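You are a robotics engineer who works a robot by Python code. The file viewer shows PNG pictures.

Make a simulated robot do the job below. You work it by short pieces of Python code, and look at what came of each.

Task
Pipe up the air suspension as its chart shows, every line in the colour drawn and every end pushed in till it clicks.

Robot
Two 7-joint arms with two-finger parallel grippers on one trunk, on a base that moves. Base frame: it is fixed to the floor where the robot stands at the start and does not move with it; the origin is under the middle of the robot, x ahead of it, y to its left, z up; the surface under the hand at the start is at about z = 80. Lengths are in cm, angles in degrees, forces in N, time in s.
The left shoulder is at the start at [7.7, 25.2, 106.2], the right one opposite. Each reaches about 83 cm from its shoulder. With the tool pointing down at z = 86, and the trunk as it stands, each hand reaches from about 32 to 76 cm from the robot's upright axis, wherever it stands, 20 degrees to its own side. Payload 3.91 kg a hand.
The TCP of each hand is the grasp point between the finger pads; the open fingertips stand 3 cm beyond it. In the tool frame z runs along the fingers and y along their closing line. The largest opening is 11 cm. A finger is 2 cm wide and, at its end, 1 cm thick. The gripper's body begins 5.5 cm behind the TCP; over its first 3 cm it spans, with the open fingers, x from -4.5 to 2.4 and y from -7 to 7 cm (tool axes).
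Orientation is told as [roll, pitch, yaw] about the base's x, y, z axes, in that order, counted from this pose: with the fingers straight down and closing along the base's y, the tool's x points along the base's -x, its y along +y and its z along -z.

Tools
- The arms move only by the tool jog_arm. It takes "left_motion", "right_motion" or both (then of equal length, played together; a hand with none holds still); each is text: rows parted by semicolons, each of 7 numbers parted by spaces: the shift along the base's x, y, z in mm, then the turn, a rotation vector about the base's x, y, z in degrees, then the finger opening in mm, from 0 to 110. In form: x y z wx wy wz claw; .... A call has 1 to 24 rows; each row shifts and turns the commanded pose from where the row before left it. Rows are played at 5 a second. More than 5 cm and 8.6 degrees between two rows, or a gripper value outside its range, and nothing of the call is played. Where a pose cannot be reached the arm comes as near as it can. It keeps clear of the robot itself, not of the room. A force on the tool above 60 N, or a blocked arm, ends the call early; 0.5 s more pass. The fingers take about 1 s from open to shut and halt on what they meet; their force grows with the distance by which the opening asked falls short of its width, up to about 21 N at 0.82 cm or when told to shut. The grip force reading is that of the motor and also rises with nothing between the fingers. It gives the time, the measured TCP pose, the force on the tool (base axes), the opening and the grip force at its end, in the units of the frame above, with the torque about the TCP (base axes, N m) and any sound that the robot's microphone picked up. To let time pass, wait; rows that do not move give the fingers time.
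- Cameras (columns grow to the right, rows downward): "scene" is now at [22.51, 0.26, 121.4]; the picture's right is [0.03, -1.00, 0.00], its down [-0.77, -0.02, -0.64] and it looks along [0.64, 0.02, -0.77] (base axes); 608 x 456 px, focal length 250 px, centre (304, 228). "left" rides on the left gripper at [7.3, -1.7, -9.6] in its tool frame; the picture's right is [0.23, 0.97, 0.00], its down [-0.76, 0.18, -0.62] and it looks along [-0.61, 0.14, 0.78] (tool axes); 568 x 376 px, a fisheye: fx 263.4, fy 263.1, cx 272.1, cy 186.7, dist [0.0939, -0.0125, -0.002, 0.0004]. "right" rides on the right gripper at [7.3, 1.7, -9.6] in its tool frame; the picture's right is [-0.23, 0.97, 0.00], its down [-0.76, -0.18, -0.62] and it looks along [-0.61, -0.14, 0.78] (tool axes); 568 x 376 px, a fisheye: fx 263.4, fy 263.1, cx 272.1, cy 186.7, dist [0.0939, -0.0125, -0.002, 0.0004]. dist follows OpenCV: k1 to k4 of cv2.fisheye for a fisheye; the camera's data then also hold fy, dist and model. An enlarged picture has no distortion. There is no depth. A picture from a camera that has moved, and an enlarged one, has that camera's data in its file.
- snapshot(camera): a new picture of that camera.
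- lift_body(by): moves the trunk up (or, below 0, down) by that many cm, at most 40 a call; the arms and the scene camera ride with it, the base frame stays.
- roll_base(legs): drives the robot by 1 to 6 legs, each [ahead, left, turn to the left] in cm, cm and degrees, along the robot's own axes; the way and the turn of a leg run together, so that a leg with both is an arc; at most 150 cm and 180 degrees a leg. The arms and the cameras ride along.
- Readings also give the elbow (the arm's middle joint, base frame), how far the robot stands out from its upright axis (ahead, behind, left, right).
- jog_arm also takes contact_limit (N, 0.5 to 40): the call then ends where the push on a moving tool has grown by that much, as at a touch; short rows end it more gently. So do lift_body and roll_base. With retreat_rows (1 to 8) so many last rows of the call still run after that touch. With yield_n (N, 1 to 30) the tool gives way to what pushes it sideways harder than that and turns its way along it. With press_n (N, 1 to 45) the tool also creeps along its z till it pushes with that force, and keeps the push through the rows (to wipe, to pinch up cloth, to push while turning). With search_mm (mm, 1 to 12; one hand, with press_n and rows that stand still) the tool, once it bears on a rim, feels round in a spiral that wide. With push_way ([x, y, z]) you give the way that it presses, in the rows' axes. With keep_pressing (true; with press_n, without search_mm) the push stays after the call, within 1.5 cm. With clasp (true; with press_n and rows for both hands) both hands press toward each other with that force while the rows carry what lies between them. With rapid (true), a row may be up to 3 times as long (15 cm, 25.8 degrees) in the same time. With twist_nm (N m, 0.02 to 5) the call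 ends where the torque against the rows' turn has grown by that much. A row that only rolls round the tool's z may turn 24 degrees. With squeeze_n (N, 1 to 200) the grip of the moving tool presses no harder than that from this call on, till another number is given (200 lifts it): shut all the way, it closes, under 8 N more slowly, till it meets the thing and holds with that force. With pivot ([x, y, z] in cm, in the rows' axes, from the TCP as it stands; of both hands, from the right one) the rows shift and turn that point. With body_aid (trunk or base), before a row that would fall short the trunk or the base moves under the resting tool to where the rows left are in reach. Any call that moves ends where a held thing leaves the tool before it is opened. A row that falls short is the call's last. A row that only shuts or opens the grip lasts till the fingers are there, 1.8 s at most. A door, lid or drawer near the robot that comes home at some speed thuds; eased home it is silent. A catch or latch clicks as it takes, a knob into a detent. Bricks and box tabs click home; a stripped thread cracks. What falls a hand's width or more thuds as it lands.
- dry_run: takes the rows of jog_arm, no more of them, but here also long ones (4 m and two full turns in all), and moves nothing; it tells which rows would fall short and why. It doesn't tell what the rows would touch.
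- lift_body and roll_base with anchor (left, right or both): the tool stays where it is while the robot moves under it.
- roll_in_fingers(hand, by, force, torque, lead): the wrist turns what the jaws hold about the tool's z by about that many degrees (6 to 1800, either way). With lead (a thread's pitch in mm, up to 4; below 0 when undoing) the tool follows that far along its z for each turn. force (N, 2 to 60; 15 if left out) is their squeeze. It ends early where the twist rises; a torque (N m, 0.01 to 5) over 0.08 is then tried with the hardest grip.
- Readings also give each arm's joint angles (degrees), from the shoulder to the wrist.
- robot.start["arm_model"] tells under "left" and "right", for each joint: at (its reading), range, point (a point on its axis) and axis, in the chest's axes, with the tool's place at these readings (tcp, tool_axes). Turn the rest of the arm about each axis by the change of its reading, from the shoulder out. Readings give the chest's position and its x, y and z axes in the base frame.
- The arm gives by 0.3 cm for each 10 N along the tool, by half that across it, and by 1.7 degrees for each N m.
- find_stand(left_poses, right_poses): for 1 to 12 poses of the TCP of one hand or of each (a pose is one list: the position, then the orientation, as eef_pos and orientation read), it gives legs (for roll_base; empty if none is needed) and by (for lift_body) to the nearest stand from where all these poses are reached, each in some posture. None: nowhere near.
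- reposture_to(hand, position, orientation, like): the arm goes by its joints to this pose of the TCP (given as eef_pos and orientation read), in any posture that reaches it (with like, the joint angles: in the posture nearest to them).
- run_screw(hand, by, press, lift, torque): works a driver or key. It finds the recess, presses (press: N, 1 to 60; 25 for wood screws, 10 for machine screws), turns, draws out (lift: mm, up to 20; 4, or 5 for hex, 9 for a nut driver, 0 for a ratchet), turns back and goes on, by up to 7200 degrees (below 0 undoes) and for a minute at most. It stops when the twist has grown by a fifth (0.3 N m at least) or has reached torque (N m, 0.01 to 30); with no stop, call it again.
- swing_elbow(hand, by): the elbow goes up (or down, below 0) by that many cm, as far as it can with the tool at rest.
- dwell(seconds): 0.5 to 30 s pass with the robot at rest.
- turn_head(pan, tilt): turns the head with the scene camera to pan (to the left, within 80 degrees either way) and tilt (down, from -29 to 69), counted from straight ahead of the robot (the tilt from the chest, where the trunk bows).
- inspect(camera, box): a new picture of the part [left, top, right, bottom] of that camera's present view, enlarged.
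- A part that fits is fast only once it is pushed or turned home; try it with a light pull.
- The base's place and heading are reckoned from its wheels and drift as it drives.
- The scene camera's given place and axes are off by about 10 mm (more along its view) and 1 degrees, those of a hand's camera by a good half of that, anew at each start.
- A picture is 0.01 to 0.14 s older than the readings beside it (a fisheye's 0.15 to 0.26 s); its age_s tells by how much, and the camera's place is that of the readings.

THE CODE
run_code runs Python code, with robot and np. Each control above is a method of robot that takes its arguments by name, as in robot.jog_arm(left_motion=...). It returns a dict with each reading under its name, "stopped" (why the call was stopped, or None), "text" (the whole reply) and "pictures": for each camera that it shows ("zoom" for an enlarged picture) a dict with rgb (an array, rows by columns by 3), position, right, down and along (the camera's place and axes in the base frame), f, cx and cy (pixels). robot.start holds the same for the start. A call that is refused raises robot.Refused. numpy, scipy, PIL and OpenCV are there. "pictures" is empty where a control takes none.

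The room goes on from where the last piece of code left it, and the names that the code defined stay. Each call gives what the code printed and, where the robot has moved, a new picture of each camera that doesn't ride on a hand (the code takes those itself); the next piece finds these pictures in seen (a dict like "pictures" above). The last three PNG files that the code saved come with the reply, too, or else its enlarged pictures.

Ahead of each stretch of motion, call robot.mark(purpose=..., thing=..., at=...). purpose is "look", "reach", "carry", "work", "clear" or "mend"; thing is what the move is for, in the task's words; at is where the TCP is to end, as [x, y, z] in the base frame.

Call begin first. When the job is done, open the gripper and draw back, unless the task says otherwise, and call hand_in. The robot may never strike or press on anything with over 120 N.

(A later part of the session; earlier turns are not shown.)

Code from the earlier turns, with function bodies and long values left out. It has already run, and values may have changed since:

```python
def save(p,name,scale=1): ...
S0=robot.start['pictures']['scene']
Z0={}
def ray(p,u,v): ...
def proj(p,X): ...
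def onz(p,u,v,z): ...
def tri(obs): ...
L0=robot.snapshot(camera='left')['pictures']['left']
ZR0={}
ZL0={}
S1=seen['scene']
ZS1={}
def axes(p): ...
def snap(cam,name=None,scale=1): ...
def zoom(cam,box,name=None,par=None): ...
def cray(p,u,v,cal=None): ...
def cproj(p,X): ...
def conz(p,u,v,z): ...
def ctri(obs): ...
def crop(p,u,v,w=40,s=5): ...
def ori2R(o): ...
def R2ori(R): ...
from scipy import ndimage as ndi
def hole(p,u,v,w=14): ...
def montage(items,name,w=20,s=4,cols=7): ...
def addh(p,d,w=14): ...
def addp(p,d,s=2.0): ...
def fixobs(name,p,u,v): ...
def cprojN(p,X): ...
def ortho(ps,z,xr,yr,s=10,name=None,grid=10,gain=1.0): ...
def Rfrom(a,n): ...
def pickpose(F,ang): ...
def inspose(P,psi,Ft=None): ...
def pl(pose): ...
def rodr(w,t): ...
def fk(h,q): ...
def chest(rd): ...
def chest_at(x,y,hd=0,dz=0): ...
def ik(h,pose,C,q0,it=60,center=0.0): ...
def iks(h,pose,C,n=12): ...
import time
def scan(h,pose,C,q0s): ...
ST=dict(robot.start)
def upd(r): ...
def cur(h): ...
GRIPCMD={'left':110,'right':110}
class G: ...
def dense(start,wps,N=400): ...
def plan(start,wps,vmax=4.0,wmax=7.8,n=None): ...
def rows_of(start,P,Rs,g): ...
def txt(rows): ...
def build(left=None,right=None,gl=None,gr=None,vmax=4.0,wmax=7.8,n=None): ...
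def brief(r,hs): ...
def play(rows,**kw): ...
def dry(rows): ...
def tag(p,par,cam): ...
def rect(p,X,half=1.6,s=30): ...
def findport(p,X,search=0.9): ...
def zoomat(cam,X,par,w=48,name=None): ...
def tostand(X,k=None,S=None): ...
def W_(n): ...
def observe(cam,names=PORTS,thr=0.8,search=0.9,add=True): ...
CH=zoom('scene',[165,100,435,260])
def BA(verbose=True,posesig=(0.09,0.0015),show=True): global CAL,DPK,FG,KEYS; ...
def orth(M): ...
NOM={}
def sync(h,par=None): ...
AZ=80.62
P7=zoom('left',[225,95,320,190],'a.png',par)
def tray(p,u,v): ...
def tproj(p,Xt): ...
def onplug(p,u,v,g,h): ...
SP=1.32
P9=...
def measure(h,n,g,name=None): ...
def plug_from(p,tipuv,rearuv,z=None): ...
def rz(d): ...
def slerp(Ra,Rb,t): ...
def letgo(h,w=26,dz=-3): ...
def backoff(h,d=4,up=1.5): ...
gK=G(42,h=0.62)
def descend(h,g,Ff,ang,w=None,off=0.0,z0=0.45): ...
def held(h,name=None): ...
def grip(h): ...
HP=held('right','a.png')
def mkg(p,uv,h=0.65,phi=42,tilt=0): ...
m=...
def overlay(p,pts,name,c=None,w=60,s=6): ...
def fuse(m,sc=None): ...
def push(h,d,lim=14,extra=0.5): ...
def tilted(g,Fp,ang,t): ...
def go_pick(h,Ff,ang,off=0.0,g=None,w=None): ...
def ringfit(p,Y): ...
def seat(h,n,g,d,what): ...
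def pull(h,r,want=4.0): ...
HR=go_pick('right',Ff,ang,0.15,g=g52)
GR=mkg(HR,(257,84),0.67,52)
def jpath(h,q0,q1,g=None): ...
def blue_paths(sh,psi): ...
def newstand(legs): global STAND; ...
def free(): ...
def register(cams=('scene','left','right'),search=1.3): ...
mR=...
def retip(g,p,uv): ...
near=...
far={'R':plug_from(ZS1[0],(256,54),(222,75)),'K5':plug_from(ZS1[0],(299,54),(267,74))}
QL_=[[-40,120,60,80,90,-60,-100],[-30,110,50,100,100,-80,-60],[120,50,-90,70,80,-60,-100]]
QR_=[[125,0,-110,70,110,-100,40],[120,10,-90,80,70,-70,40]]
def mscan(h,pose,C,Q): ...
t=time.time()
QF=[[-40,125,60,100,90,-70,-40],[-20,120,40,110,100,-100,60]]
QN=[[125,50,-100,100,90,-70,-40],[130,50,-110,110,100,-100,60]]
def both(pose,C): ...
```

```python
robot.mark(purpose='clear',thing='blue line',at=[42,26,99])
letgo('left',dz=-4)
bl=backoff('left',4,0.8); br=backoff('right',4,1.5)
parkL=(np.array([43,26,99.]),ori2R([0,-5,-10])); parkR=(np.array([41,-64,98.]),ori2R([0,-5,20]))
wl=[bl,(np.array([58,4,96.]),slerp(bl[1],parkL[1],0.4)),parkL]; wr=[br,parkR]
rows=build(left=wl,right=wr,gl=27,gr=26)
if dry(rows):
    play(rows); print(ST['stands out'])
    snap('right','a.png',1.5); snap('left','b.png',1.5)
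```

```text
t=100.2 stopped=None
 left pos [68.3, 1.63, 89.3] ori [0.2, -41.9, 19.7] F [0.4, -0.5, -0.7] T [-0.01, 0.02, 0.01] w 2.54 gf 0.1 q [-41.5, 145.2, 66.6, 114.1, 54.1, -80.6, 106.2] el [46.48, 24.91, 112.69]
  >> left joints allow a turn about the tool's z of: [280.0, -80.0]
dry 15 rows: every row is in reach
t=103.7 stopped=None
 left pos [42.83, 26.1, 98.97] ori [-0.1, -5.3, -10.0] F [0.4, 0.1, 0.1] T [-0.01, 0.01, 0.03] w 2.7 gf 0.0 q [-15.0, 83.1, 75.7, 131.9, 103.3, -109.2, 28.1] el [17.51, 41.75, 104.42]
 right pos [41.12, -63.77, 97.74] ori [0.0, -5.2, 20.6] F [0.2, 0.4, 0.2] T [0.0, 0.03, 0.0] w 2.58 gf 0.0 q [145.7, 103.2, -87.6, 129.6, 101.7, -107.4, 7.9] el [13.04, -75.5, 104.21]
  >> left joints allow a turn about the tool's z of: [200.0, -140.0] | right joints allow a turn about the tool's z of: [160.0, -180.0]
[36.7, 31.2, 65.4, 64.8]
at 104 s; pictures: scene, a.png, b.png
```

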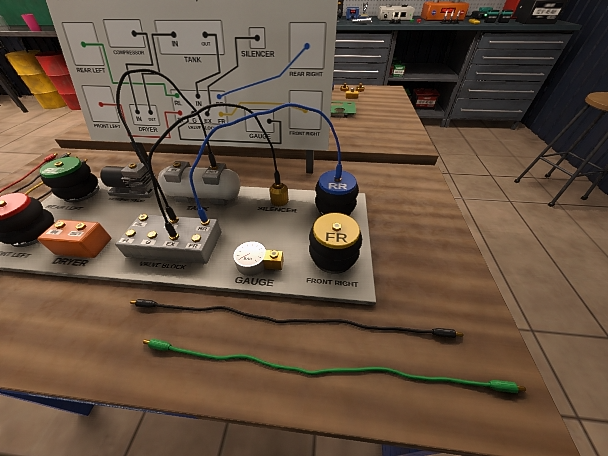

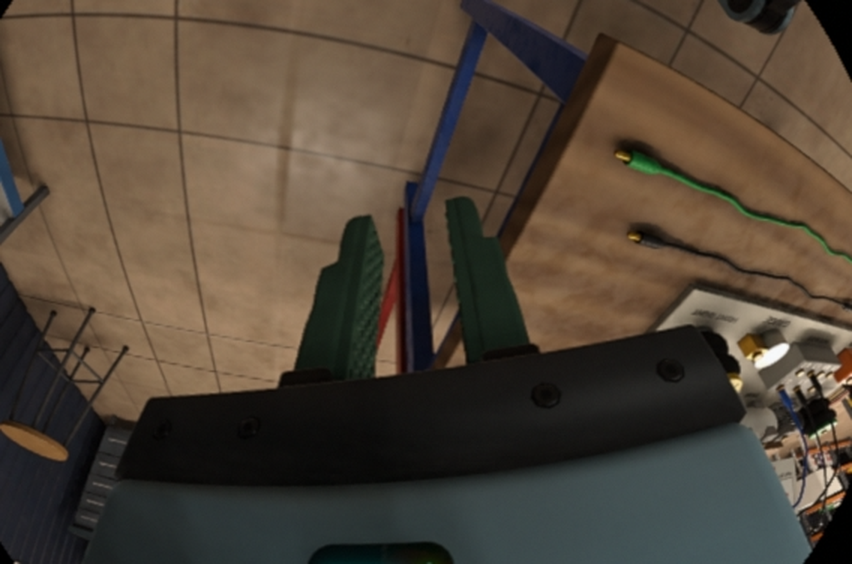

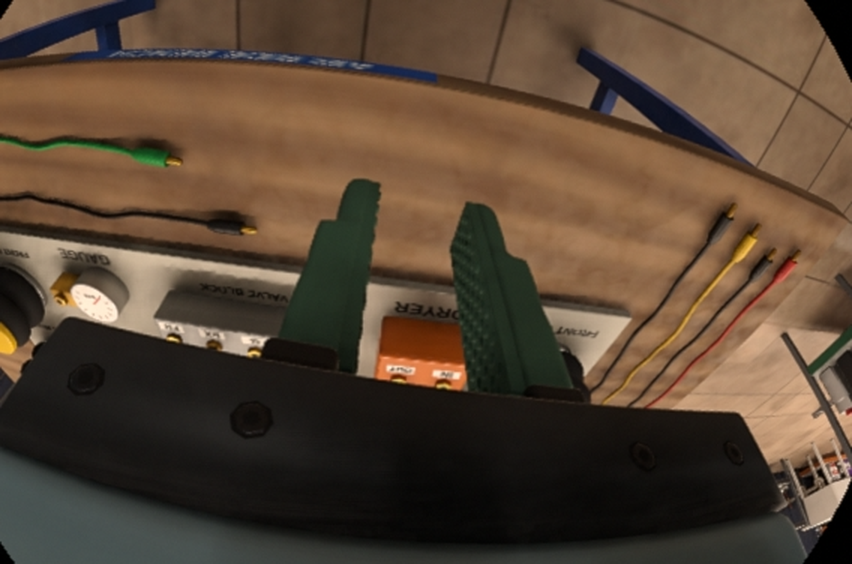

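```python
robot.mark(purpose='reach',thing='black line beside the board',at=pl(gK.pick(*near['K4']))[:3])
newstand([[7.0,57.4,-10]])
it=register(search=1.6); montage(it,'a.png',w=30,s=2,cols=10)
ps=snap('scene'); snap('left','b.png',1.5)
ortho([ps],AZ,(42,115),(5,80),s=10,name='c.png',gain=1.4);
```

```text
t=109.0 stopped=None
 left pos [61.6, 76.49, 99.03] ori [0.0, -5.2, -19.9] F [-0.5, 0.1, 0.3] T [0.01, -0.01, 0.01] w 2.7 gf 0.1 q [-15.0, 83.1, 75.7, 131.9, 103.3, -109.3, 28.3] el [39.56, 95.93, 104.56]
 right pos [44.45, -11.68, 97.87] ori [-0.3, -5.1, 10.6] F [0.1, 0.1, 0.1] T [0.0, 0.01, -0.01] w 2.58 gf 0.1 q [145.7, 103.0, -87.5, 129.5, 101.7, -107.6, 8.0] el [15.15, -18.34, 104.22]
[21.78, 39.56, -10.2] [36.7, 31.2, 65.5, 64.7]
scene sFL 0.89 [-0.04  0.25]; scene sRL 0.91 [-0.06  0.13]; scene comp 0.9 [-0.19  0.03]; scene dIN 0.89 [-0.16  0.2 ]; scene dOUT 0.89 [-0.19  0.19]; scene tIN 0.9 [-0.27  0.  ]; scene gau 0.9 [-0.5   0.03]; scene vFL 0.89 [-0.28  0.11]; scene vG 0.88 [-0.31  0.11]; scene vFR 0.88 [-0.38  0.06]; scene vRL 0.88 [-0.27  0.09]; 
left sFL 0.91 [0.01 0.11]; 
right sFL 0.85 [-0.36 -0.12]; right dIN 0.89 [-0.37  0.06]; right dOUT 0.91 [-0.39  0.11]; right gau 0.9 [-0.54  0.41]; 
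stand 3 [-0.21 -0.01] -0.66 n 16 err med/max 0.09 0.17
at 109 s; pictures: scene, a.png, b.png, c.png
```

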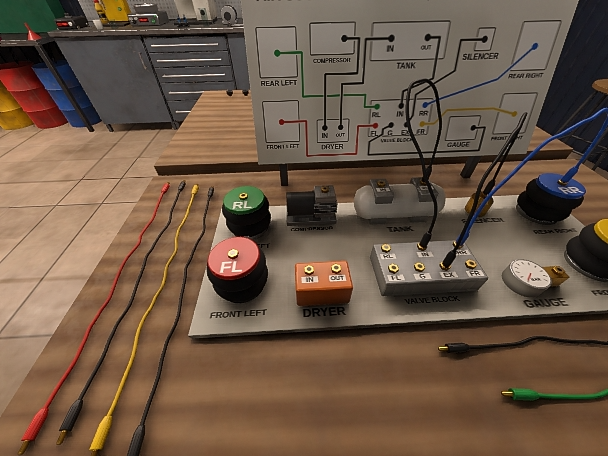

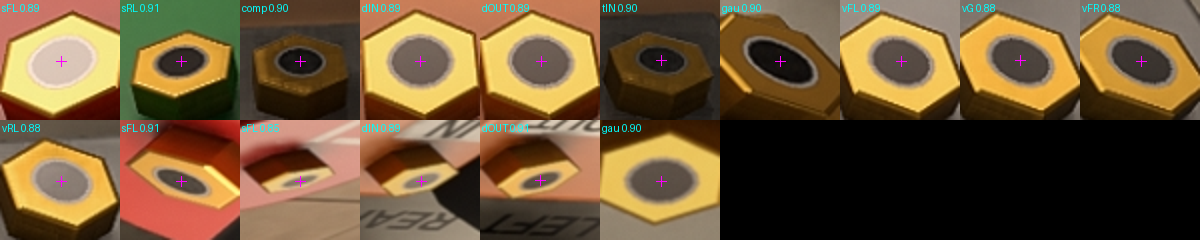

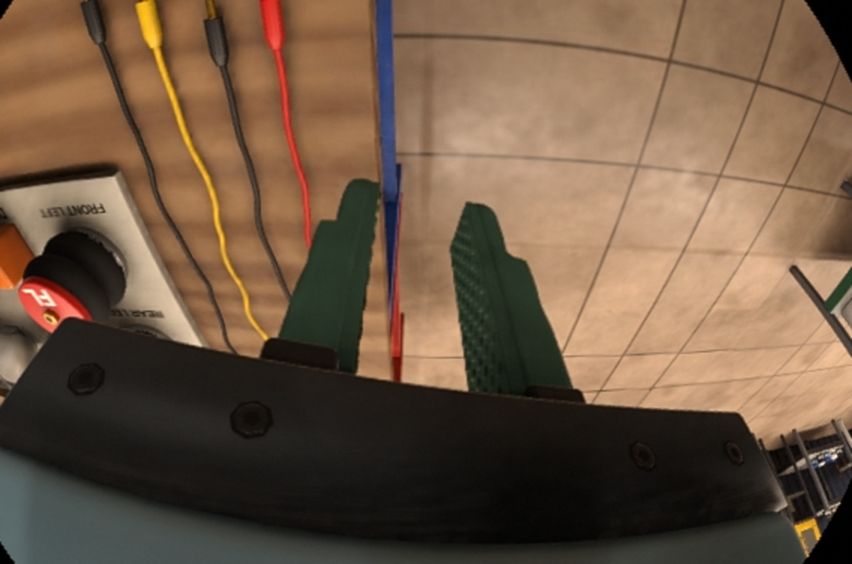

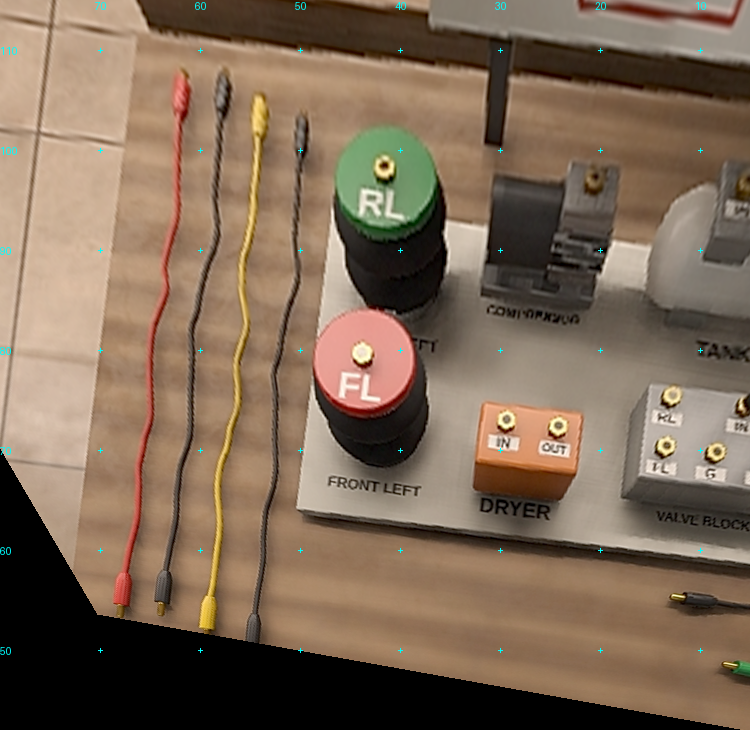

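```python
t=time.time(); BA(show=False); print(time.time()-t)
for n in free(): print(n,W_(n))
C=chest(ST); q0=np.array(ST['left_joint angles'])
F0=np.array([50.4,54.8,AZ]); hov=gK.pick(F0,175,5.5)
tg=(np.array([57,64,99.]),slerp(cur('left')[1],hov[1],0.6))
q1,e,el=ik('left',tg,C,[125,65,-90,120,100,-100,40]); print(q1,e); jpath('left',q0,q1)
print(scan('left',hov,C,QN))
```

```text
cost 29.8 n 181 fg [-0.02  0.12  0.03] stands {1: (array([ 0.1 , -0.22]), np.float64(-0.15)), 2: (array([ 0.09, -0.17]), np.float64(-0.16)), 3: (array([-0.17,  0.07]), np.float64(-0.6))}
scene [0.74 0.45 2.07] [-0.71 -0.47  0.41] sd [0.06 0.08 0.09] [0.09 0.07 0.06]
left [-0.21  0.15  1.36] [ 0.3  -0.58  0.05] sd [0.03 0.05 0.07] [0.1  0.09 0.07]
right [-0.22 -0.19 -0.44] [-0.27  0.17 -0.67] sd [0.03 0.06 0.08] [0.12 0.08 0.07]
big []
1.380737066268921
sFL [71.8  41.74 89.79]
sRL [86.07 40.02 89.79]
sFR [ 64.1  -22.73  89.79]
comp [86.52 23.49 88.78]
dIN [68.73 30.27 86.79]
dOUT [68.21 25.91 86.79]
tIN [84.97 12.02 89.78]
gau [ 62.42 -11.54  84.58]
vFL [67.17 16.29 85.78]
vG [66.64 11.92 85.78]
vFR [65.6   3.19 85.77]
vRL [71.52 15.76 85.78]
[ 135.29   69.6   -84.24  129.31  130.68 -111.26   67.36] 4.568389589014725e-06
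   [61.65 76.42 98.86] [  0.  -5. -20.] el [ 39.68  96.09 104.62]
   [61.04 75.33 97.82] [ -5.  -3. -17.] el [ 40.07  95.94 103.24]
   [60.58 73.82 96.96] [ -9.  -1. -16.] el [ 40.96  95.63 101.93]
   [60.22 72.   96.37] [-13.   2. -16.] el [ 42.33  95.16 100.87]
   [59.89 70.02 96.09] [-16.   5. -16.] el [ 44.09  94.55 100.24]
   [59.52 68.07 96.11] [-18.   9. -18.] el [ 46.1   93.83 100.17]
   [59.09 66.32 96.38] [-18.  12. -19.] el [ 48.19  93.04 100.78]
   [58.59 64.95 96.85] [-16.  16. -20.] el [ 50.14  92.25 102.07]
   [58.06 64.06 97.45] [-13.  20. -19.] el [ 51.74  91.51 104.03]
   [57.52 63.74 98.17] [ -8.  24. -17.] el [ 52.81  90.88 106.53]
   [57. 64. 99.] [ -2.  27. -12.] el [ 53.17  90.41 109.43]
(18, array([116.,  52., -92., 124., 130., -97.,  79.]), array([ 61.,  83., 103.]))
at 109 s; pictures: none, as the robot has not moved
```

```python
tg=(hov[0]+[0.5,2,5],hov[1])
q1,e,el=ik('left',tg,C,[125,55,-100,124,130,-97,75]); print(q1,e); jpath('left',q0,q1)
r=upd(robot.reposture_to(hand='left',position=pl(tg)[:3],orientation=pl(tg)[3:],like=[round(float(x),1) for x in q1])); brief(r,['left'])
rows=build(left=[hov])
if dry(build(left=[hov,gK.pick(F0,175)])):
    play(rows); par=sync('left'); P1=zoomat('left',F0+[0.8,0,0],par,w=60,name='a.png')
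```

```text
[128.44  55.64 -97.02 125.07 138.04 -99.17  76.66] 1.865902173368789e-07
   [61.65 76.42 98.86] [  0.  -5. -20.] el [ 39.68  96.09 104.62]
   [60.81 75.14 96.72] [ -8.  -2. -15.] el [ 39.62  95.95 102.5 ]
   [60.18 72.97 94.85] [-15.   2. -13.] el [ 40.37  95.5  100.26]
   [59.66 70.1  93.47] [-22.   7. -13.] el [41.95 94.72 98.22]
   [59.12 66.81 92.66] [-28.  13. -15.] el [44.28 93.63 96.7 ]
   [58.42 63.46 92.37] [-31.  18. -19.] el [47.17 92.28 95.98]
   [57.49 60.43 92.45] [-33.  24. -22.] el [50.35 90.74 96.26]
   [56.41 58.05 92.68] [-31.  31. -25.] el [53.49 89.12 97.65]
   [55.35 56.54 92.9 ] [-26.  38. -24.] el [ 56.26  87.53 100.12]
   [54.52 56.02 93.06] [-16.  44. -18.] el [ 58.36  86.07 103.57]
   [54.1  56.52 93.25] [-0. 48. -5.] el [ 59.49  84.86 107.8 ]
t=115.0 stopped=None
 left pos [53.99, 56.52, 93.15] ori [-0.1, 48.1, -5.2] F [0.4, -0.3, -0.8] T [-0.01, 0.04, -0.04] w 2.7 gf 0.1 q [124.3, 55.6, -93.1, 124.5, 136.8, -100.7, 77.5] el [59.41, 85.05, 106.79]
dry 4 rows: every row is in reach
t=116.0 stopped=None
 left pos [53.58, 54.5, 88.28] ori [-0.2, 48.1, -4.9] F [0.8, 0.8, 0.3] T [-0.02, 0.0, -0.03] w 2.7 gf 0.1 q [118.3, 52.1, -95.5, 123.7, 130.1, -95.5, 77.0] el [60.45, 83.19, 104.33]
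  >> left joints allow a turn about the tool's z of: [260.0, -120.0]
at 116 s; pictures: scene, a.png
```

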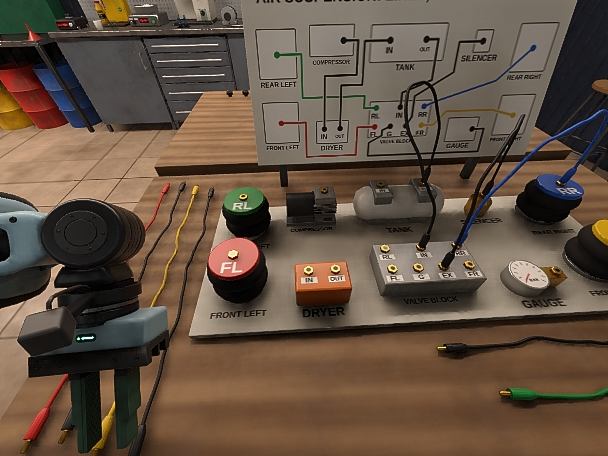

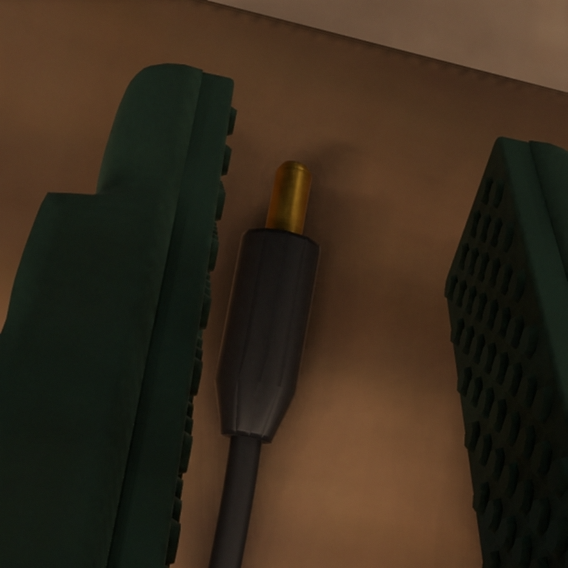

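```python
Ff,ang=plug_from(P1,(295,163),(246,435)); print(Ff,ang)
HL=go_pick('left',Ff,ang)
```

```text
len 4.42
[50.45 54.64 80.62] 174.46992695701658
dry 4 rows: every row is in reach
t=117.2 stopped=None
 left pos [53.44, 54.44, 83.24] ori [0.3, 48.1, -5.3] F [-0.3, 0.4, 0.3] T [0.0, -0.02, -0.03] w 2.7 gf 0.0 q [113.9, 50.3, -99.5, 121.3, 123.4, -92.3, 73.7] el [60.81, 82.33, 102.21]
  >> left joints allow a turn about the tool's z of: [250.0, -120.0]
t=118.8 stopped=stopped in row 6 (left hand): the force on the tool changed by as much as was asked; the commanded pose now lies on the row's line, as far along as the tool got
 left pos [53.66, 54.31, 82.76] ori [0.2, 48.0, -5.2] F [-0.5, 0.0, 0.3] T [0.03, 0.01, 0.02] w 2.7 gf 0.1 q [113.3, 50.2, -99.6, 121.0, 122.8, -92.1, 73.4] el [60.84, 82.3, 102.06]
  >> left joints allow a turn about the tool's z of: [250.0, -120.0] | stopped in row 6 (left hand): the force on the tool changed by as much as was asked; the commanded pose now lies on the row's line, as far along as the tool got
corner [52.11 54.46 80.01]
t=119.6 stopped=None
 left pos [53.71, 54.28, 82.81] ori [0.2, 48.0, -5.2] F [0.1, -0.8, 0.0] T [0.0, -0.02, -0.01] w 1.15 gf 20.9 q [113.3, 50.2, -99.6, 120.8, 122.8, -92.2, 73.3] el [60.84, 82.3, 102.06]
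  >> left joints allow a turn about the tool's z of: [250.0, -120.0]
corner [52.16 54.43 80.06]
at 120 s; pictures: scene, b.png, a.png
```

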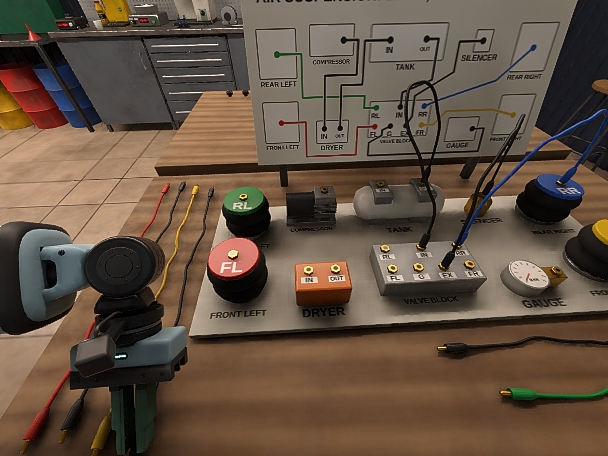

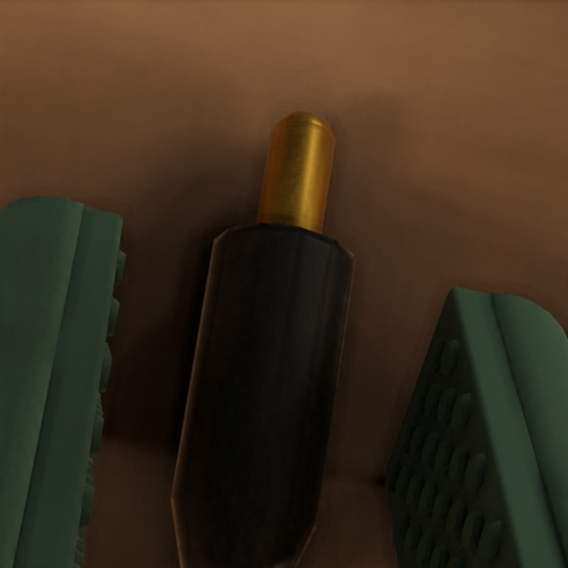

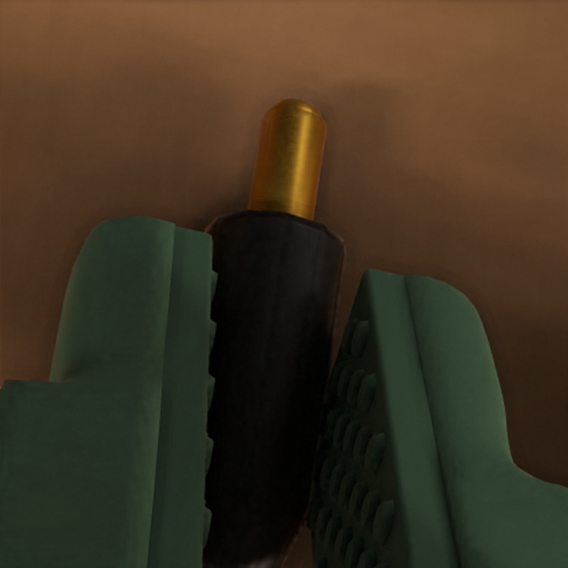

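```python
GL=mkg(HL,(297,102),0.63)
def sizecheck(mm):
    Y,r1,r2,k=ringfit(mm[4],mm[2]); o,d=cray(mm[4],*mm[5]); print('depth by size',round(0.42/r2*np.linalg.norm(Y-o),2),'depth map',round((mm[1]-o)@d,2),k)
PL_,RL_=cur('left'); preL=GL.ins(W_('dOUT'),-20,SP+1.2)
wl=[(PL_+[1.5,0,5],slerp(RL_,preL[1],0.1)),(np.array([61,48,99.]),slerp(RL_,preL[1],0.6)),(np.array([63.5,33,98.]),slerp(RL_,preL[1],0.93)),(preL[0]+[-0.5,0.7,2],preL[1]),preL]
rows=build(left=wl)
if dry(build(left=wl+[GL.ins(W_('dOUT'),-20,-0.6)])):
    robot.mark(purpose='carry',thing='black line to dryer OUT',at=pl(GL.ins(W_('dOUT'),-20))[:3])
    play(rows)
    mL=measure('left','dOUT',GL,'b.png'); print(fuse(mL)); sizecheck(mL); snap('left','a.png',1.5)
```

```text
tip tool [ 1.57 -0.02  4.91] along 3.13
dry 16 rows: every row is in reach
t=123.1 stopped=None
 left pos [66.34, 26.61, 92.6] ori [0.5, -42.1, -20.2] F [-0.5, 0.0, -0.3] T [-0.01, 0.03, 0.02] w 1.15 gf 21.1 q [135.8, 6.6, -100.4, 117.8, 56.7, -85.9, 105.8] el [66.07, 58.27, 113.68]
  >> left joints allow a turn about the tool's z of: [190.0, -100.0]
score 0.89 tip [68.28 25.69 87.82] map [68.21 25.91 86.79] onz [68.08 25.79 86.79] nearest [68.15 25.77 86.75] axis [ 0.    0.01 -1.  ]
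[-0.13  0.09 -1.07]
depth by size 14.94 depth map 14.85 72
at 124 s; pictures: scene, b.png, a.png
```

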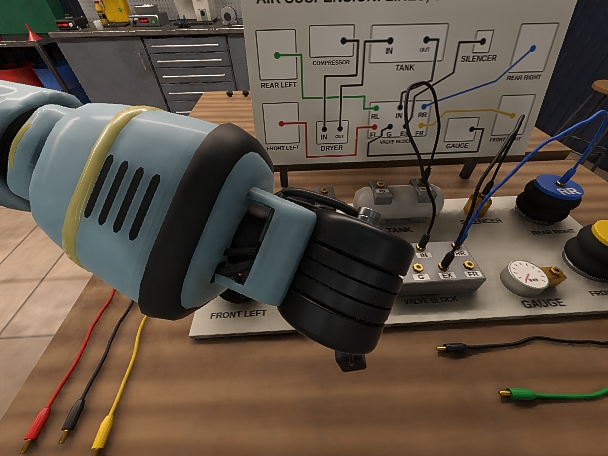

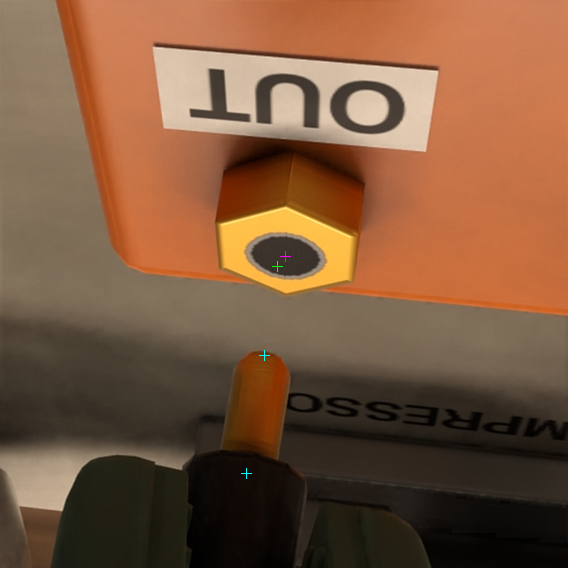

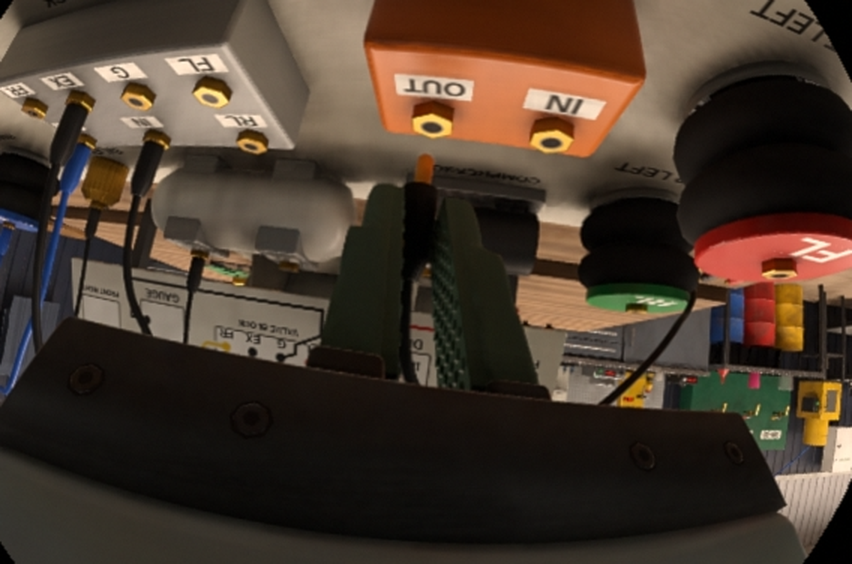

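```python
retip(GL,mL[4],(262,355)); mL=measure('left','dOUT',GL)
ok=seat('left','dOUT',GL,fuse(mL),'black line into dryer OUT'); held('left','a.png')
if ok:
    robot.mark(purpose='clear',thing='black line at dryer OUT',at=pl(backoff('left'))[:3]); letgo('left',w=27,dz=-4)
    bl=backoff('left',4,2)
    gf=G(48,h=0.62,d=1.8); hovF=gf.pick([100,51.5,AZ],20,6); print(pl(hovF))
    wl=[bl,(np.array([62,48,101.]),ori2R([0,-22,-50])),(np.array([74,64,101.]),ori2R([0,0,-95]))]
    dry(build(left=wl+[(np.array([92,56,97.]),ori2R([0,28,-145])),hovF,gf.pick([100,51.5,AZ],20)]))
    rows=build(left=wl)
    if dry(rows):
        robot.mark(purpose='reach',thing='black line, far end',at=pl(gf.pick([100,51.5,AZ],20))[:3]); play(rows)
        ps=snap('scene'); E1=zoomat('scene',[99,51,AZ],ps,w=50,name='b.png'); snap('left','c.png',1.5)
```

```text
retip [ 0.   -0.02  0.  ]
score 0.89 tip [68.27 25.68 87.84] map [68.21 25.91 86.79] onz [68.11 25.78 86.79] nearest [68.16 25.77 86.76] axis [ 0.    0.01 -1.  ]
t=126.3 stopped=stopped in row 10 (left hand): the force on the tool changed by as much as was asked; the commanded pose now lies on the row's line, as far along as the tool got
 left pos [66.06, 26.72, 91.29] ori [0.2, -42.5, -20.0] F [0.1, 0.6, 0.4] T [-0.05, -0.02, 0.02] w 1.15 gf 21.1 q [134.2, 6.7, -101.5, 118.7, 54.2, -86.3, 107.1] el [66.34, 58.26, 112.59]
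  >> left joints allow a turn about the tool's z of: [190.0, -100.0] | stopped in row 10 (left hand): the force on the tool changed by as much as was asked; the commanded pose now lies on the row's line, as far along as the tool got
front-port [-0.13  0.06  1.14]
dOUT NOT CONFIRMED
at 126 s; pictures: scene, a.png
```

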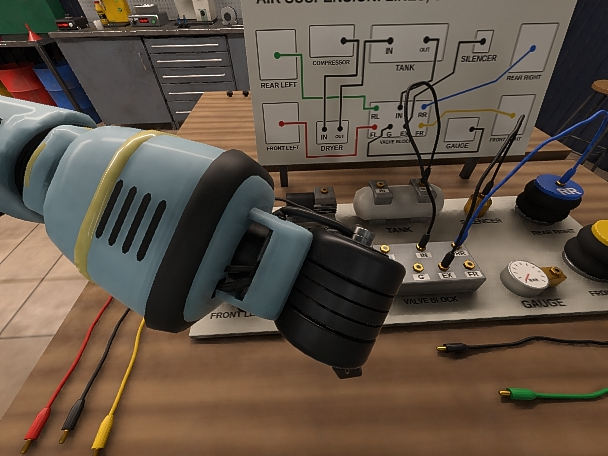

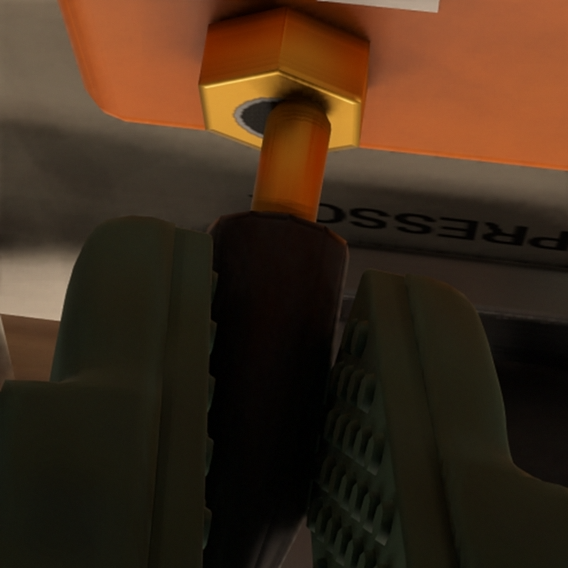

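```python
Q=held('left'); z=W_('dOUT')[2]
tipuv=tproj(Q,GL.F+SP*GL.a)[0]; print(tipuv)
d=conz(Q,277,117,z)-conz(Q,*tipuv,z); print(d)
robot.mark(purpose='mend',thing='black line into dryer OUT',at=pl(GL.ins(W_('dOUT'),-20))[:3])
play({'left':[[0,0,2.5,0,0,0,0],[d[0]*7,d[1]*10,1,0,0,0,0]]})
mL=measure('left','dOUT',GL,'b.png'); print(fuse(mL)); sizecheck(mL)
```

```text
[297.01 101.78]
[ 0.29 -0.23  0.  ]
t=127.0 stopped=None
 left pos [66.23, 26.64, 91.73] ori [0.2, -42.4, -20.2] F [-1.4, -0.2, -0.2] T [-0.02, -0.02, 0.01] w 1.15 gf 20.7 q [134.5, 6.7, -100.9, 118.1, 54.9, -86.2, 106.3] el [66.49, 58.61, 112.76]
  >> left joints allow a turn about the tool's z of: [190.0, -100.0]
score 0.81 tip [68.27 25.72 87.03] map [68.21 25.91 86.79] onz [68.33 25.51 86.79] nearest [68.17 25.55 86.88] axis [ 0.01  0.   -1.  ]
[-0.09 -0.16 -0.16]
depth by size 14.46 depth map 14.47 72
at 127 s; pictures: scene, b.png
```

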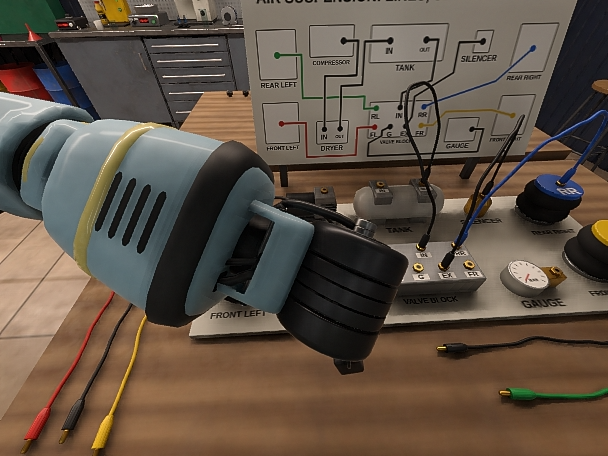

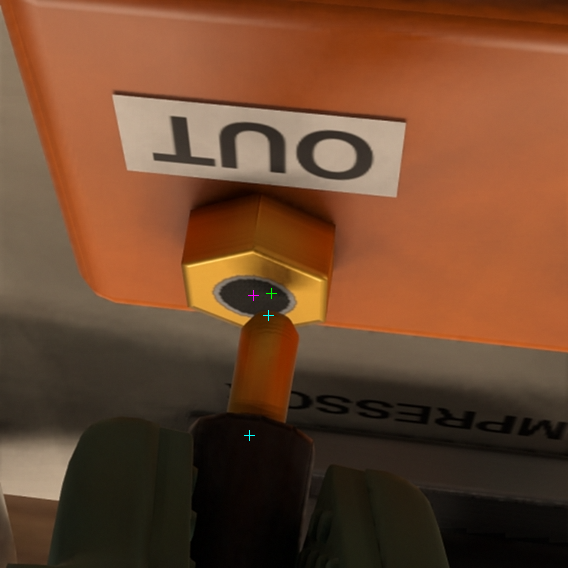

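```python
def align(h,n,g,gap=0.35,tol=0.09,tries=3,name=None):
    for i in range(tries):
        mm=measure(h,n,g,name); d=fuse(mm); print('offset',d)
        if np.hypot(*d[:2])<tol and -d[2]<gap+0.35: return d,True
        if i==tries-1: break
        s=np.array([d[0],d[1],min(d[2]+gap,0.05)])*10
        play({h:[list(s*f)+[0,0,0,0] for f in ((0.55,0.35,0.1) if np.linalg.norm(s)>4 else (1.0,))]})
    return d,np.hypot(*d[:2])<0.14
def push(h,d,lim=14,extra=0.45):
    gap=-d[2]; rest=(gap+SP+0.1+extra)*10; n=int(np.ceil(rest/2.3)); rows=[[0,0,-rest/n,0,0,0,0] for i in range(n)]
    rows[0][0]=d[0]*10; rows[0][1]=d[1]*10
    return play({h:rows},contact_limit=lim)
d,ok=align('left','dOUT',GL,name='b.png')
if ok: ok=seat('left','dOUT',GL,d,'black line into dryer OUT'); held('left','a.png')
```

```text
score 0.81 tip [68.27 25.72 87.03] map [68.21 25.91 86.79] onz [68.33 25.51 86.79] nearest [68.17 25.55 86.88] axis [ 0.01  0.   -1.  ]
offset [-0.09 -0.16 -0.16]
t=127.4 stopped=None
 left pos [66.27, 26.48, 91.86] ori [0.3, -42.3, -20.0] F [0.3, -0.2, -0.3] T [-0.05, 0.03, 0.0] w 1.15 gf 20.7 q [134.5, 6.4, -100.7, 117.7, 55.0, -86.3, 106.2] el [66.45, 58.23, 113.02]
  >> left joints allow a turn about the tool's z of: [190.0, -100.0]
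score 0.82 tip [68.37 25.51 87.24] map [68.21 25.91 86.79] onz [68.55 25.53 86.79] nearest [68.24 25.59 86.97] axis [ 0.01  0.   -1.  ]
offset [-0.13  0.09 -0.27]
t=128.0 stopped=None
 left pos [66.11, 26.48, 91.98] ori [0.4, -42.5, -20.0] F [0.3, 0.6, -0.1] T [-0.02, 0.03, 0.01] w 1.15 gf 21.6 q [134.5, 6.3, -100.7, 118.0, 55.0, -86.5, 106.5] el [66.45, 58.23, 113.02]
  >> left joints allow a turn about the tool's z of: [190.0, -100.0]
score 0.89 tip [68.26 25.5  87.06] map [68.21 25.91 86.79] onz [68.09 25.75 86.79] nearest [68.15 25.73 86.76] axis [ 0.01  0.   -1.  ]
offset [-0.11  0.23 -0.3 ]
at 128 s; pictures: scene, b.png
```

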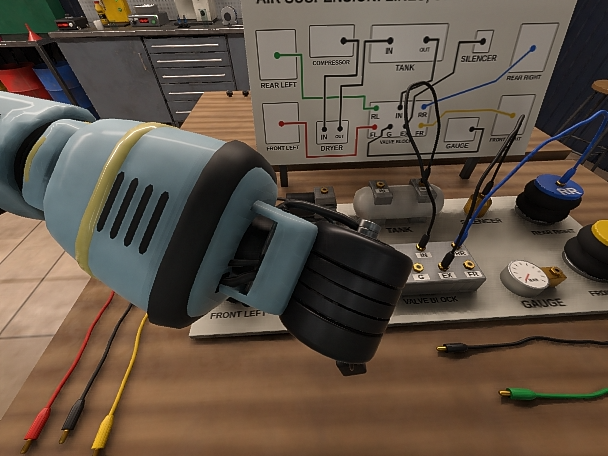

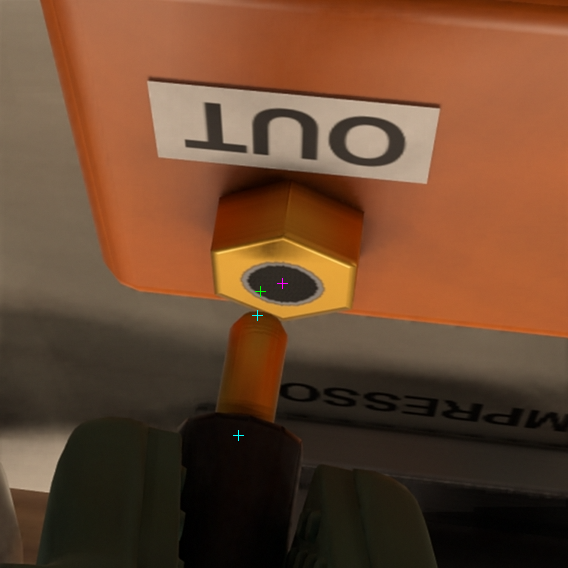

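```python
for i in range(3):
    r=robot.snapshot(camera='left'); print(r.get('time'),r['pictures']['left']['age_s'],r['text'][:200].replace('\n',' | '))
    mm=measure('left','dOUT',GL,'b.png'); print(fuse(mm),mm[5]); sizecheck(mm); time.sleep(0.4)
```

```text
None 0.202 taken
score 0.89 tip [68.26 25.5  87.06] map [68.21 25.91 86.79] onz [68.09 25.75 86.79] nearest [68.15 25.73 86.76] axis [ 0.01  0.   -1.  ]
[-0.11  0.23 -0.3 ] [282.   283.97]
depth by size 14.57 depth map 14.45 72
None 0.202 taken
score 0.89 tip [68.26 25.5  87.06] map [68.21 25.91 86.79] onz [68.09 25.75 86.79] nearest [68.15 25.73 86.76] axis [ 0.01  0.   -1.  ]
[-0.11  0.23 -0.3 ] [282.03 283.97]
depth by size 14.58 depth map 14.45 72
None 0.202 taken
score 0.89 tip [68.26 25.5  87.06] map [68.21 25.91 86.79] onz [68.09 25.75 86.79] nearest [68.15 25.73 86.76] axis [ 0.01  0.   -1.  ]
[-0.11  0.23 -0.3 ] [282.01 283.96]
depth by size 14.57 depth map 14.45 72
at 128 s; pictures: b.png
```

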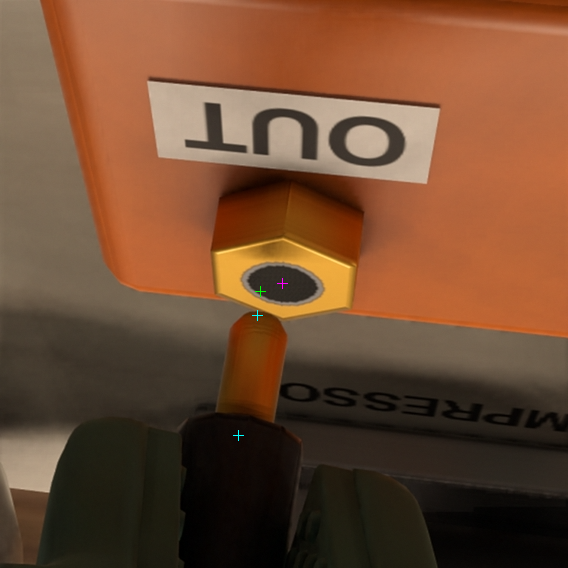

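```python
r=upd(robot.dwell(seconds=0.5)); brief(r,['left'])
mm=measure('left','dOUT',GL,'b.png'); print(fuse(mm),mm[5]); sizecheck(mm)
```

```text
t=128.5 stopped=None
 left pos [66.11, 26.47, 91.98] ori [0.2, -42.4, -20.0] F [-0.2, -0.5, -0.2] T [-0.01, 0.01, -0.01] w 1.15 gf 20.9 q [134.5, 6.3, -100.7, 118.0, 55.0, -86.5, 106.4] el [66.45, 58.23, 113.02]
  >> left_mean force: [-0.08, 0.51, -0.24] | right_mean force: [-0.14, -0.07, 0.46]
score 0.89 tip [68.26 25.5  87.04] map [68.21 25.91 86.79] onz [68.13 25.73 86.79] nearest [68.16 25.72 86.77] axis [ 0.01  0.   -1.  ]
[-0.1   0.22 -0.27] [280.86 287.27]
depth by size 14.6 depth map 14.44 72
at 129 s; pictures: scene, b.png
```

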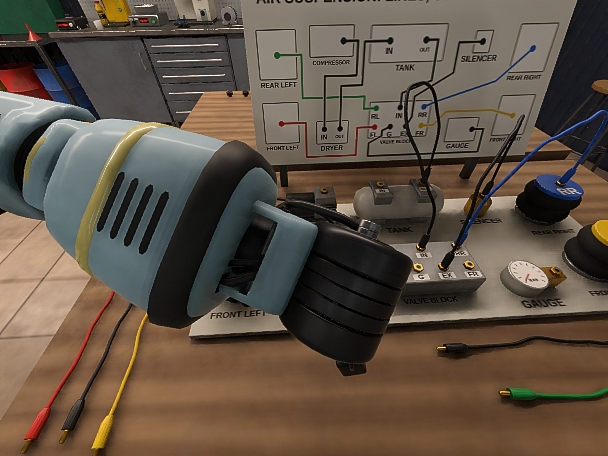

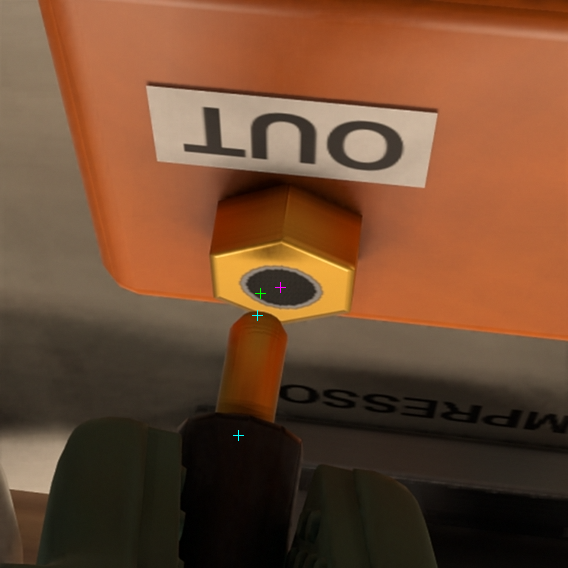

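```python
def still(h,n=2): return [[0,0,0,0,0,0,GRIPCMD[h]]]*n
def fuse2(mm,sc=None):
    d=fuse(mm,sc)
    try:
        Y,r1,r2,k=ringfit(mm[4],mm[2]); o,dr=cray(mm[4],*mm[5]); e=0.4185/r2*np.linalg.norm(Y-o)-(mm[1]-o)@dr
        if k>=70 and abs(e)<0.4 and sc is None: d=d+0.5*e*dr
        print('size cue',round(e,2),k,end=' ')
    except Exception as ex: print(ex)
    return d
def align(h,n,g,gap=0.45,tol=0.1,tries=2,name=None):
    for i in range(tries):
        mm=measure(h,n,g,name); d=fuse2(mm); print('offset',d)
        if np.hypot(*d[:2])<tol and -d[2]<gap+0.3: return d,True
        if i==tries-1: break
        s=np.array([d[0],d[1],min(d[2]+gap,0.0)])*10
        play({h:[list(s*f)+[0,0,0,0] for f in ((0.55,0.35,0.1) if np.linalg.norm(s)>4 else (1.0,))]+still(h)})
    return d,np.hypot(*d[:2])<0.2
d,ok=align('left','dOUT',GL,name='b.png')
if ok: ok=seat('left','dOUT',GL,d,'black line into dryer OUT'); held('left','a.png')
```

```text
score 0.89 tip [68.26 25.5  87.04] map [68.21 25.91 86.79] onz [68.13 25.73 86.79] nearest [68.16 25.72 86.77] axis [ 0.01  0.   -1.  ]
size cue 0.1 72 offset [-0.06  0.22 -0.29]
t=129.2 stopped=None
 left pos [66.02, 26.59, 91.95] ori [0.2, -42.5, -20.0] F [-0.3, -0.1, -0.9] T [0.0, 0.04, 0.02] w 1.15 gf 20.8 q [134.5, 6.8, -100.7, 118.5, 54.9, -86.6, 106.5] el [66.26, 58.45, 112.65]
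  >> left_mean force: [0.04, 0.17, 0.24] | right_mean force: [0.01, -0.11, -0.28] | left joints allow a turn about the tool's z of: [190.0, -100.0]
score 0.87 tip [68.18 25.88 87.13] map [68.21 25.91 86.79] onz [68.24 25.83 86.79] nearest [68.2  25.84 86.81] axis [ 0.01 -0.   -1.  ]
size cue 0.02 72 offset [ 0.02 -0.05 -0.32]
t=131.0 stopped=stopped in row 6 (left hand): the force on the tool changed by as much as was asked; the commanded pose now lies on the row's line, as far along as the tool got
 left pos [66.02, 26.64, 91.29] ori [0.2, -42.5, -20.0] F [0.4, 0.2, -0.2] T [-0.06, 0.01, 0.02] w 1.15 gf 20.9 q [133.7, 6.5, -101.0, 118.5, 54.0, -86.8, 106.8] el [66.11, 58.54, 112.32]
  >> left joints allow a turn about the tool's z of: [190.0, -100.0] | stopped in row 6 (left hand): the force on the tool changed by as much as was asked; the commanded pose now lies on the row's line, as far along as the tool got
front-port [-0.17 -0.02  1.14]
dOUT NOT CONFIRMED
at 131 s; pictures: scene, b.png, a.png
```

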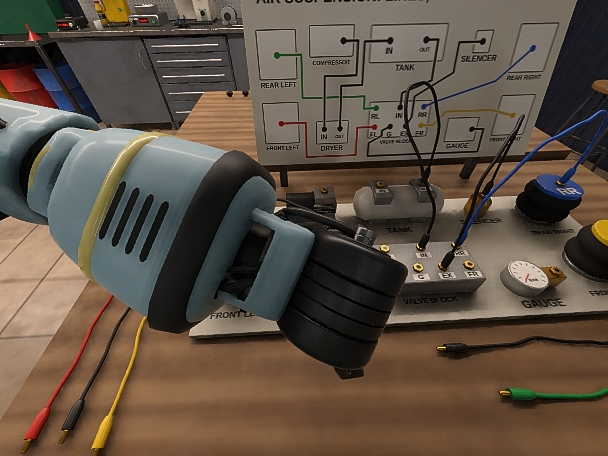

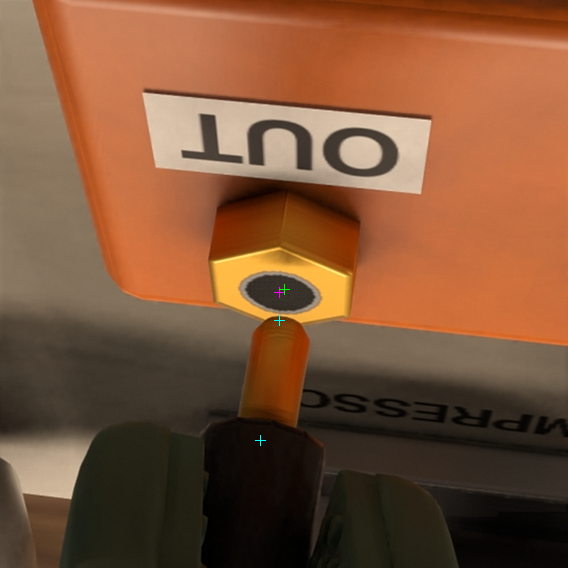

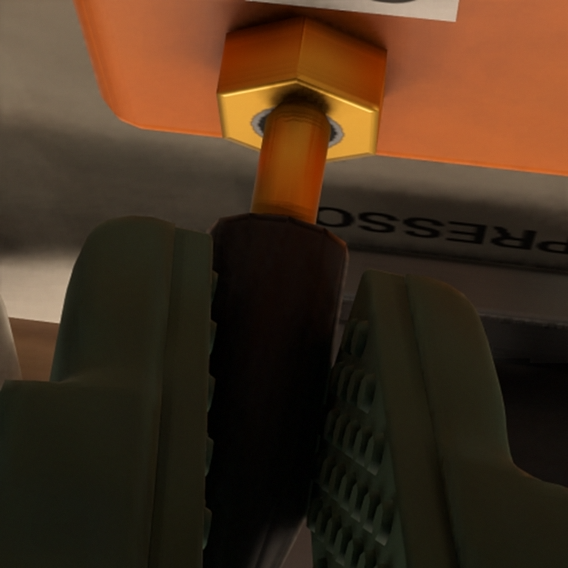

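```python
pr=snap('right'); Q2=zoomat('right',W_('dOUT')+[0,0,1.5],pr,w=40,name='b.png')
Q=held('left'); par=snap('left'); t_,Rm=NOM['left']
def inworld(par,Xt): t_,Rm=NOM[par['cam']]; return par['op']+(np.atleast_2d(Xt)-t_)@Rm@par['Rp'].T
pts=inworld(par,[GL.F+SP*GL.a,GL.F,GL.F-3.2*GL.a])
overlay(Q2,list(pts)+[W_('dOUT')],'a.png',w=60,s=6)
```

```text
origin 175 193 scale 6
at 131 s; pictures: b.png, a.png
```

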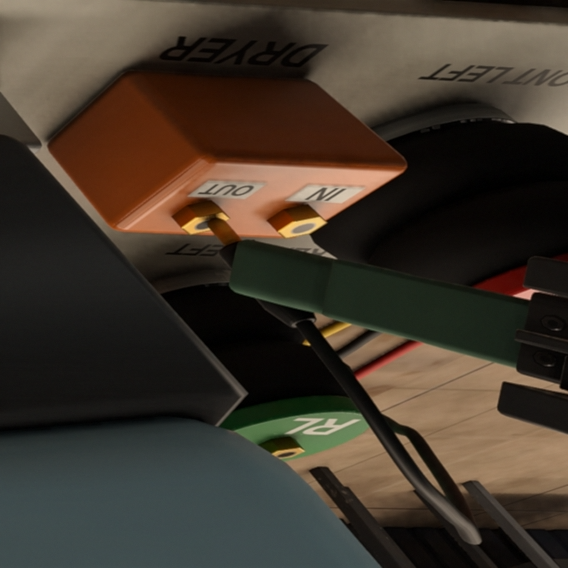

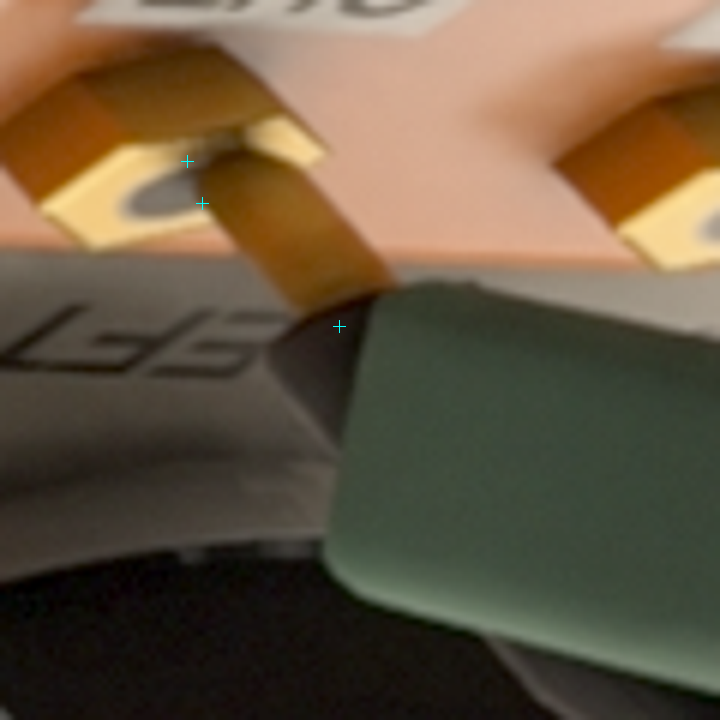

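```python
def spigot(p,g,verbose=True):
    "edges of the spigot: gives the half width seen at the model's depth, and the lateral offset"
    a=p['rgb'].astype(np.float32)+3; f=ndi.gaussian_filter(np.log(a[...,0])-np.log(a[...,2]),0.8); L=ndi.gaussian_filter(np.log(a.sum(2)),0.8)
    o,_=tray(p,284,284); E=[]
    for s in np.linspace(0.35,1.0,12):
        c=g.F+s*g.a; v=(c-o)/np.linalg.norm(c-o); lat=np.cross(g.a,v); lat/=np.linalg.norm(lat); lat*=np.sign(lat[1])
        t=np.arange(-0.5,0.5,0.004); uv=tproj(p,c+t[:,None]*lat)
        E.append([ndi.map_coordinates(ch,[uv[:,1],uv[:,0]],order=3) for ch in (f,L)])
    E=np.array(E); gr=np.hypot(np.gradient(E[:,0],axis=1),0.7*np.gradient(E[:,1],axis=1)).mean(0)
    def pk(m):
        i=np.nonzero(m)[0]; k=i[gr[i].argmax()]; w=np.maximum(gr[k-6:k+7]-0.5*gr[k],0); return (t[k-6:k+7]*w).sum()/w.sum()
    l,r=pk((t<-0.2)&(t>-0.42)),pk((t>0.2)&(t<0.42))
    if verbose: print('half width %.4f centre %.3f depth %.2f'%((r-l)/2,(r+l)/2,np.linalg.norm(c-o)))
    return (r-l)/2,(r+l)/2
g1=G(42); g1.F=np.array([1.46,0,4.79])-SP*g1.a
spigot(P7,g1); spigot(P9,g1); spigot(HL,GL); spigot(Q,GL); spigot(mL[4],GL)
g2=G(39.5); g2.F=np.array([1.56,0,4.79])-SP*g2.a
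spigot(HP,g2); spigot(m[4],g2); spigot(HR,GR); spigot(mR[4],GR)
tuv=(175+231/6-.5,193+166/6-.5); puv=(175+178/6-.5,193+190/6-.5)
print(ctri([(Q,297,103),(Q2,*tuv)]),ctri([(Q,298,126),(Q2,*puv)]),pts[0],W_('dOUT'))
```

```text
half width 0.2859 centre -0.007 depth 14.22
half width 0.2791 centre 0.022 depth 14.22
half width 0.2827 centre 0.006 depth 14.29
half width 0.2892 centre 0.036 depth 14.29
half width 0.2758 centre 0.039 depth 14.29
half width 0.2803 centre -0.028 depth 15.81
half width 0.2841 centre -0.021 depth 15.81
half width 0.2846 centre -0.016 depth 15.43
half width 0.2807 centre -0.022 depth 15.43
(array([67.84, 25.9 , 86.71]), array([0.02, 0.02])) (array([68.24, 25.85, 86.68]), array([0.01, 0.01])) [68.02 25.85 86.57] [68.21 25.91 86.79]
at 131 s; pictures: none, as the robot has not moved
```

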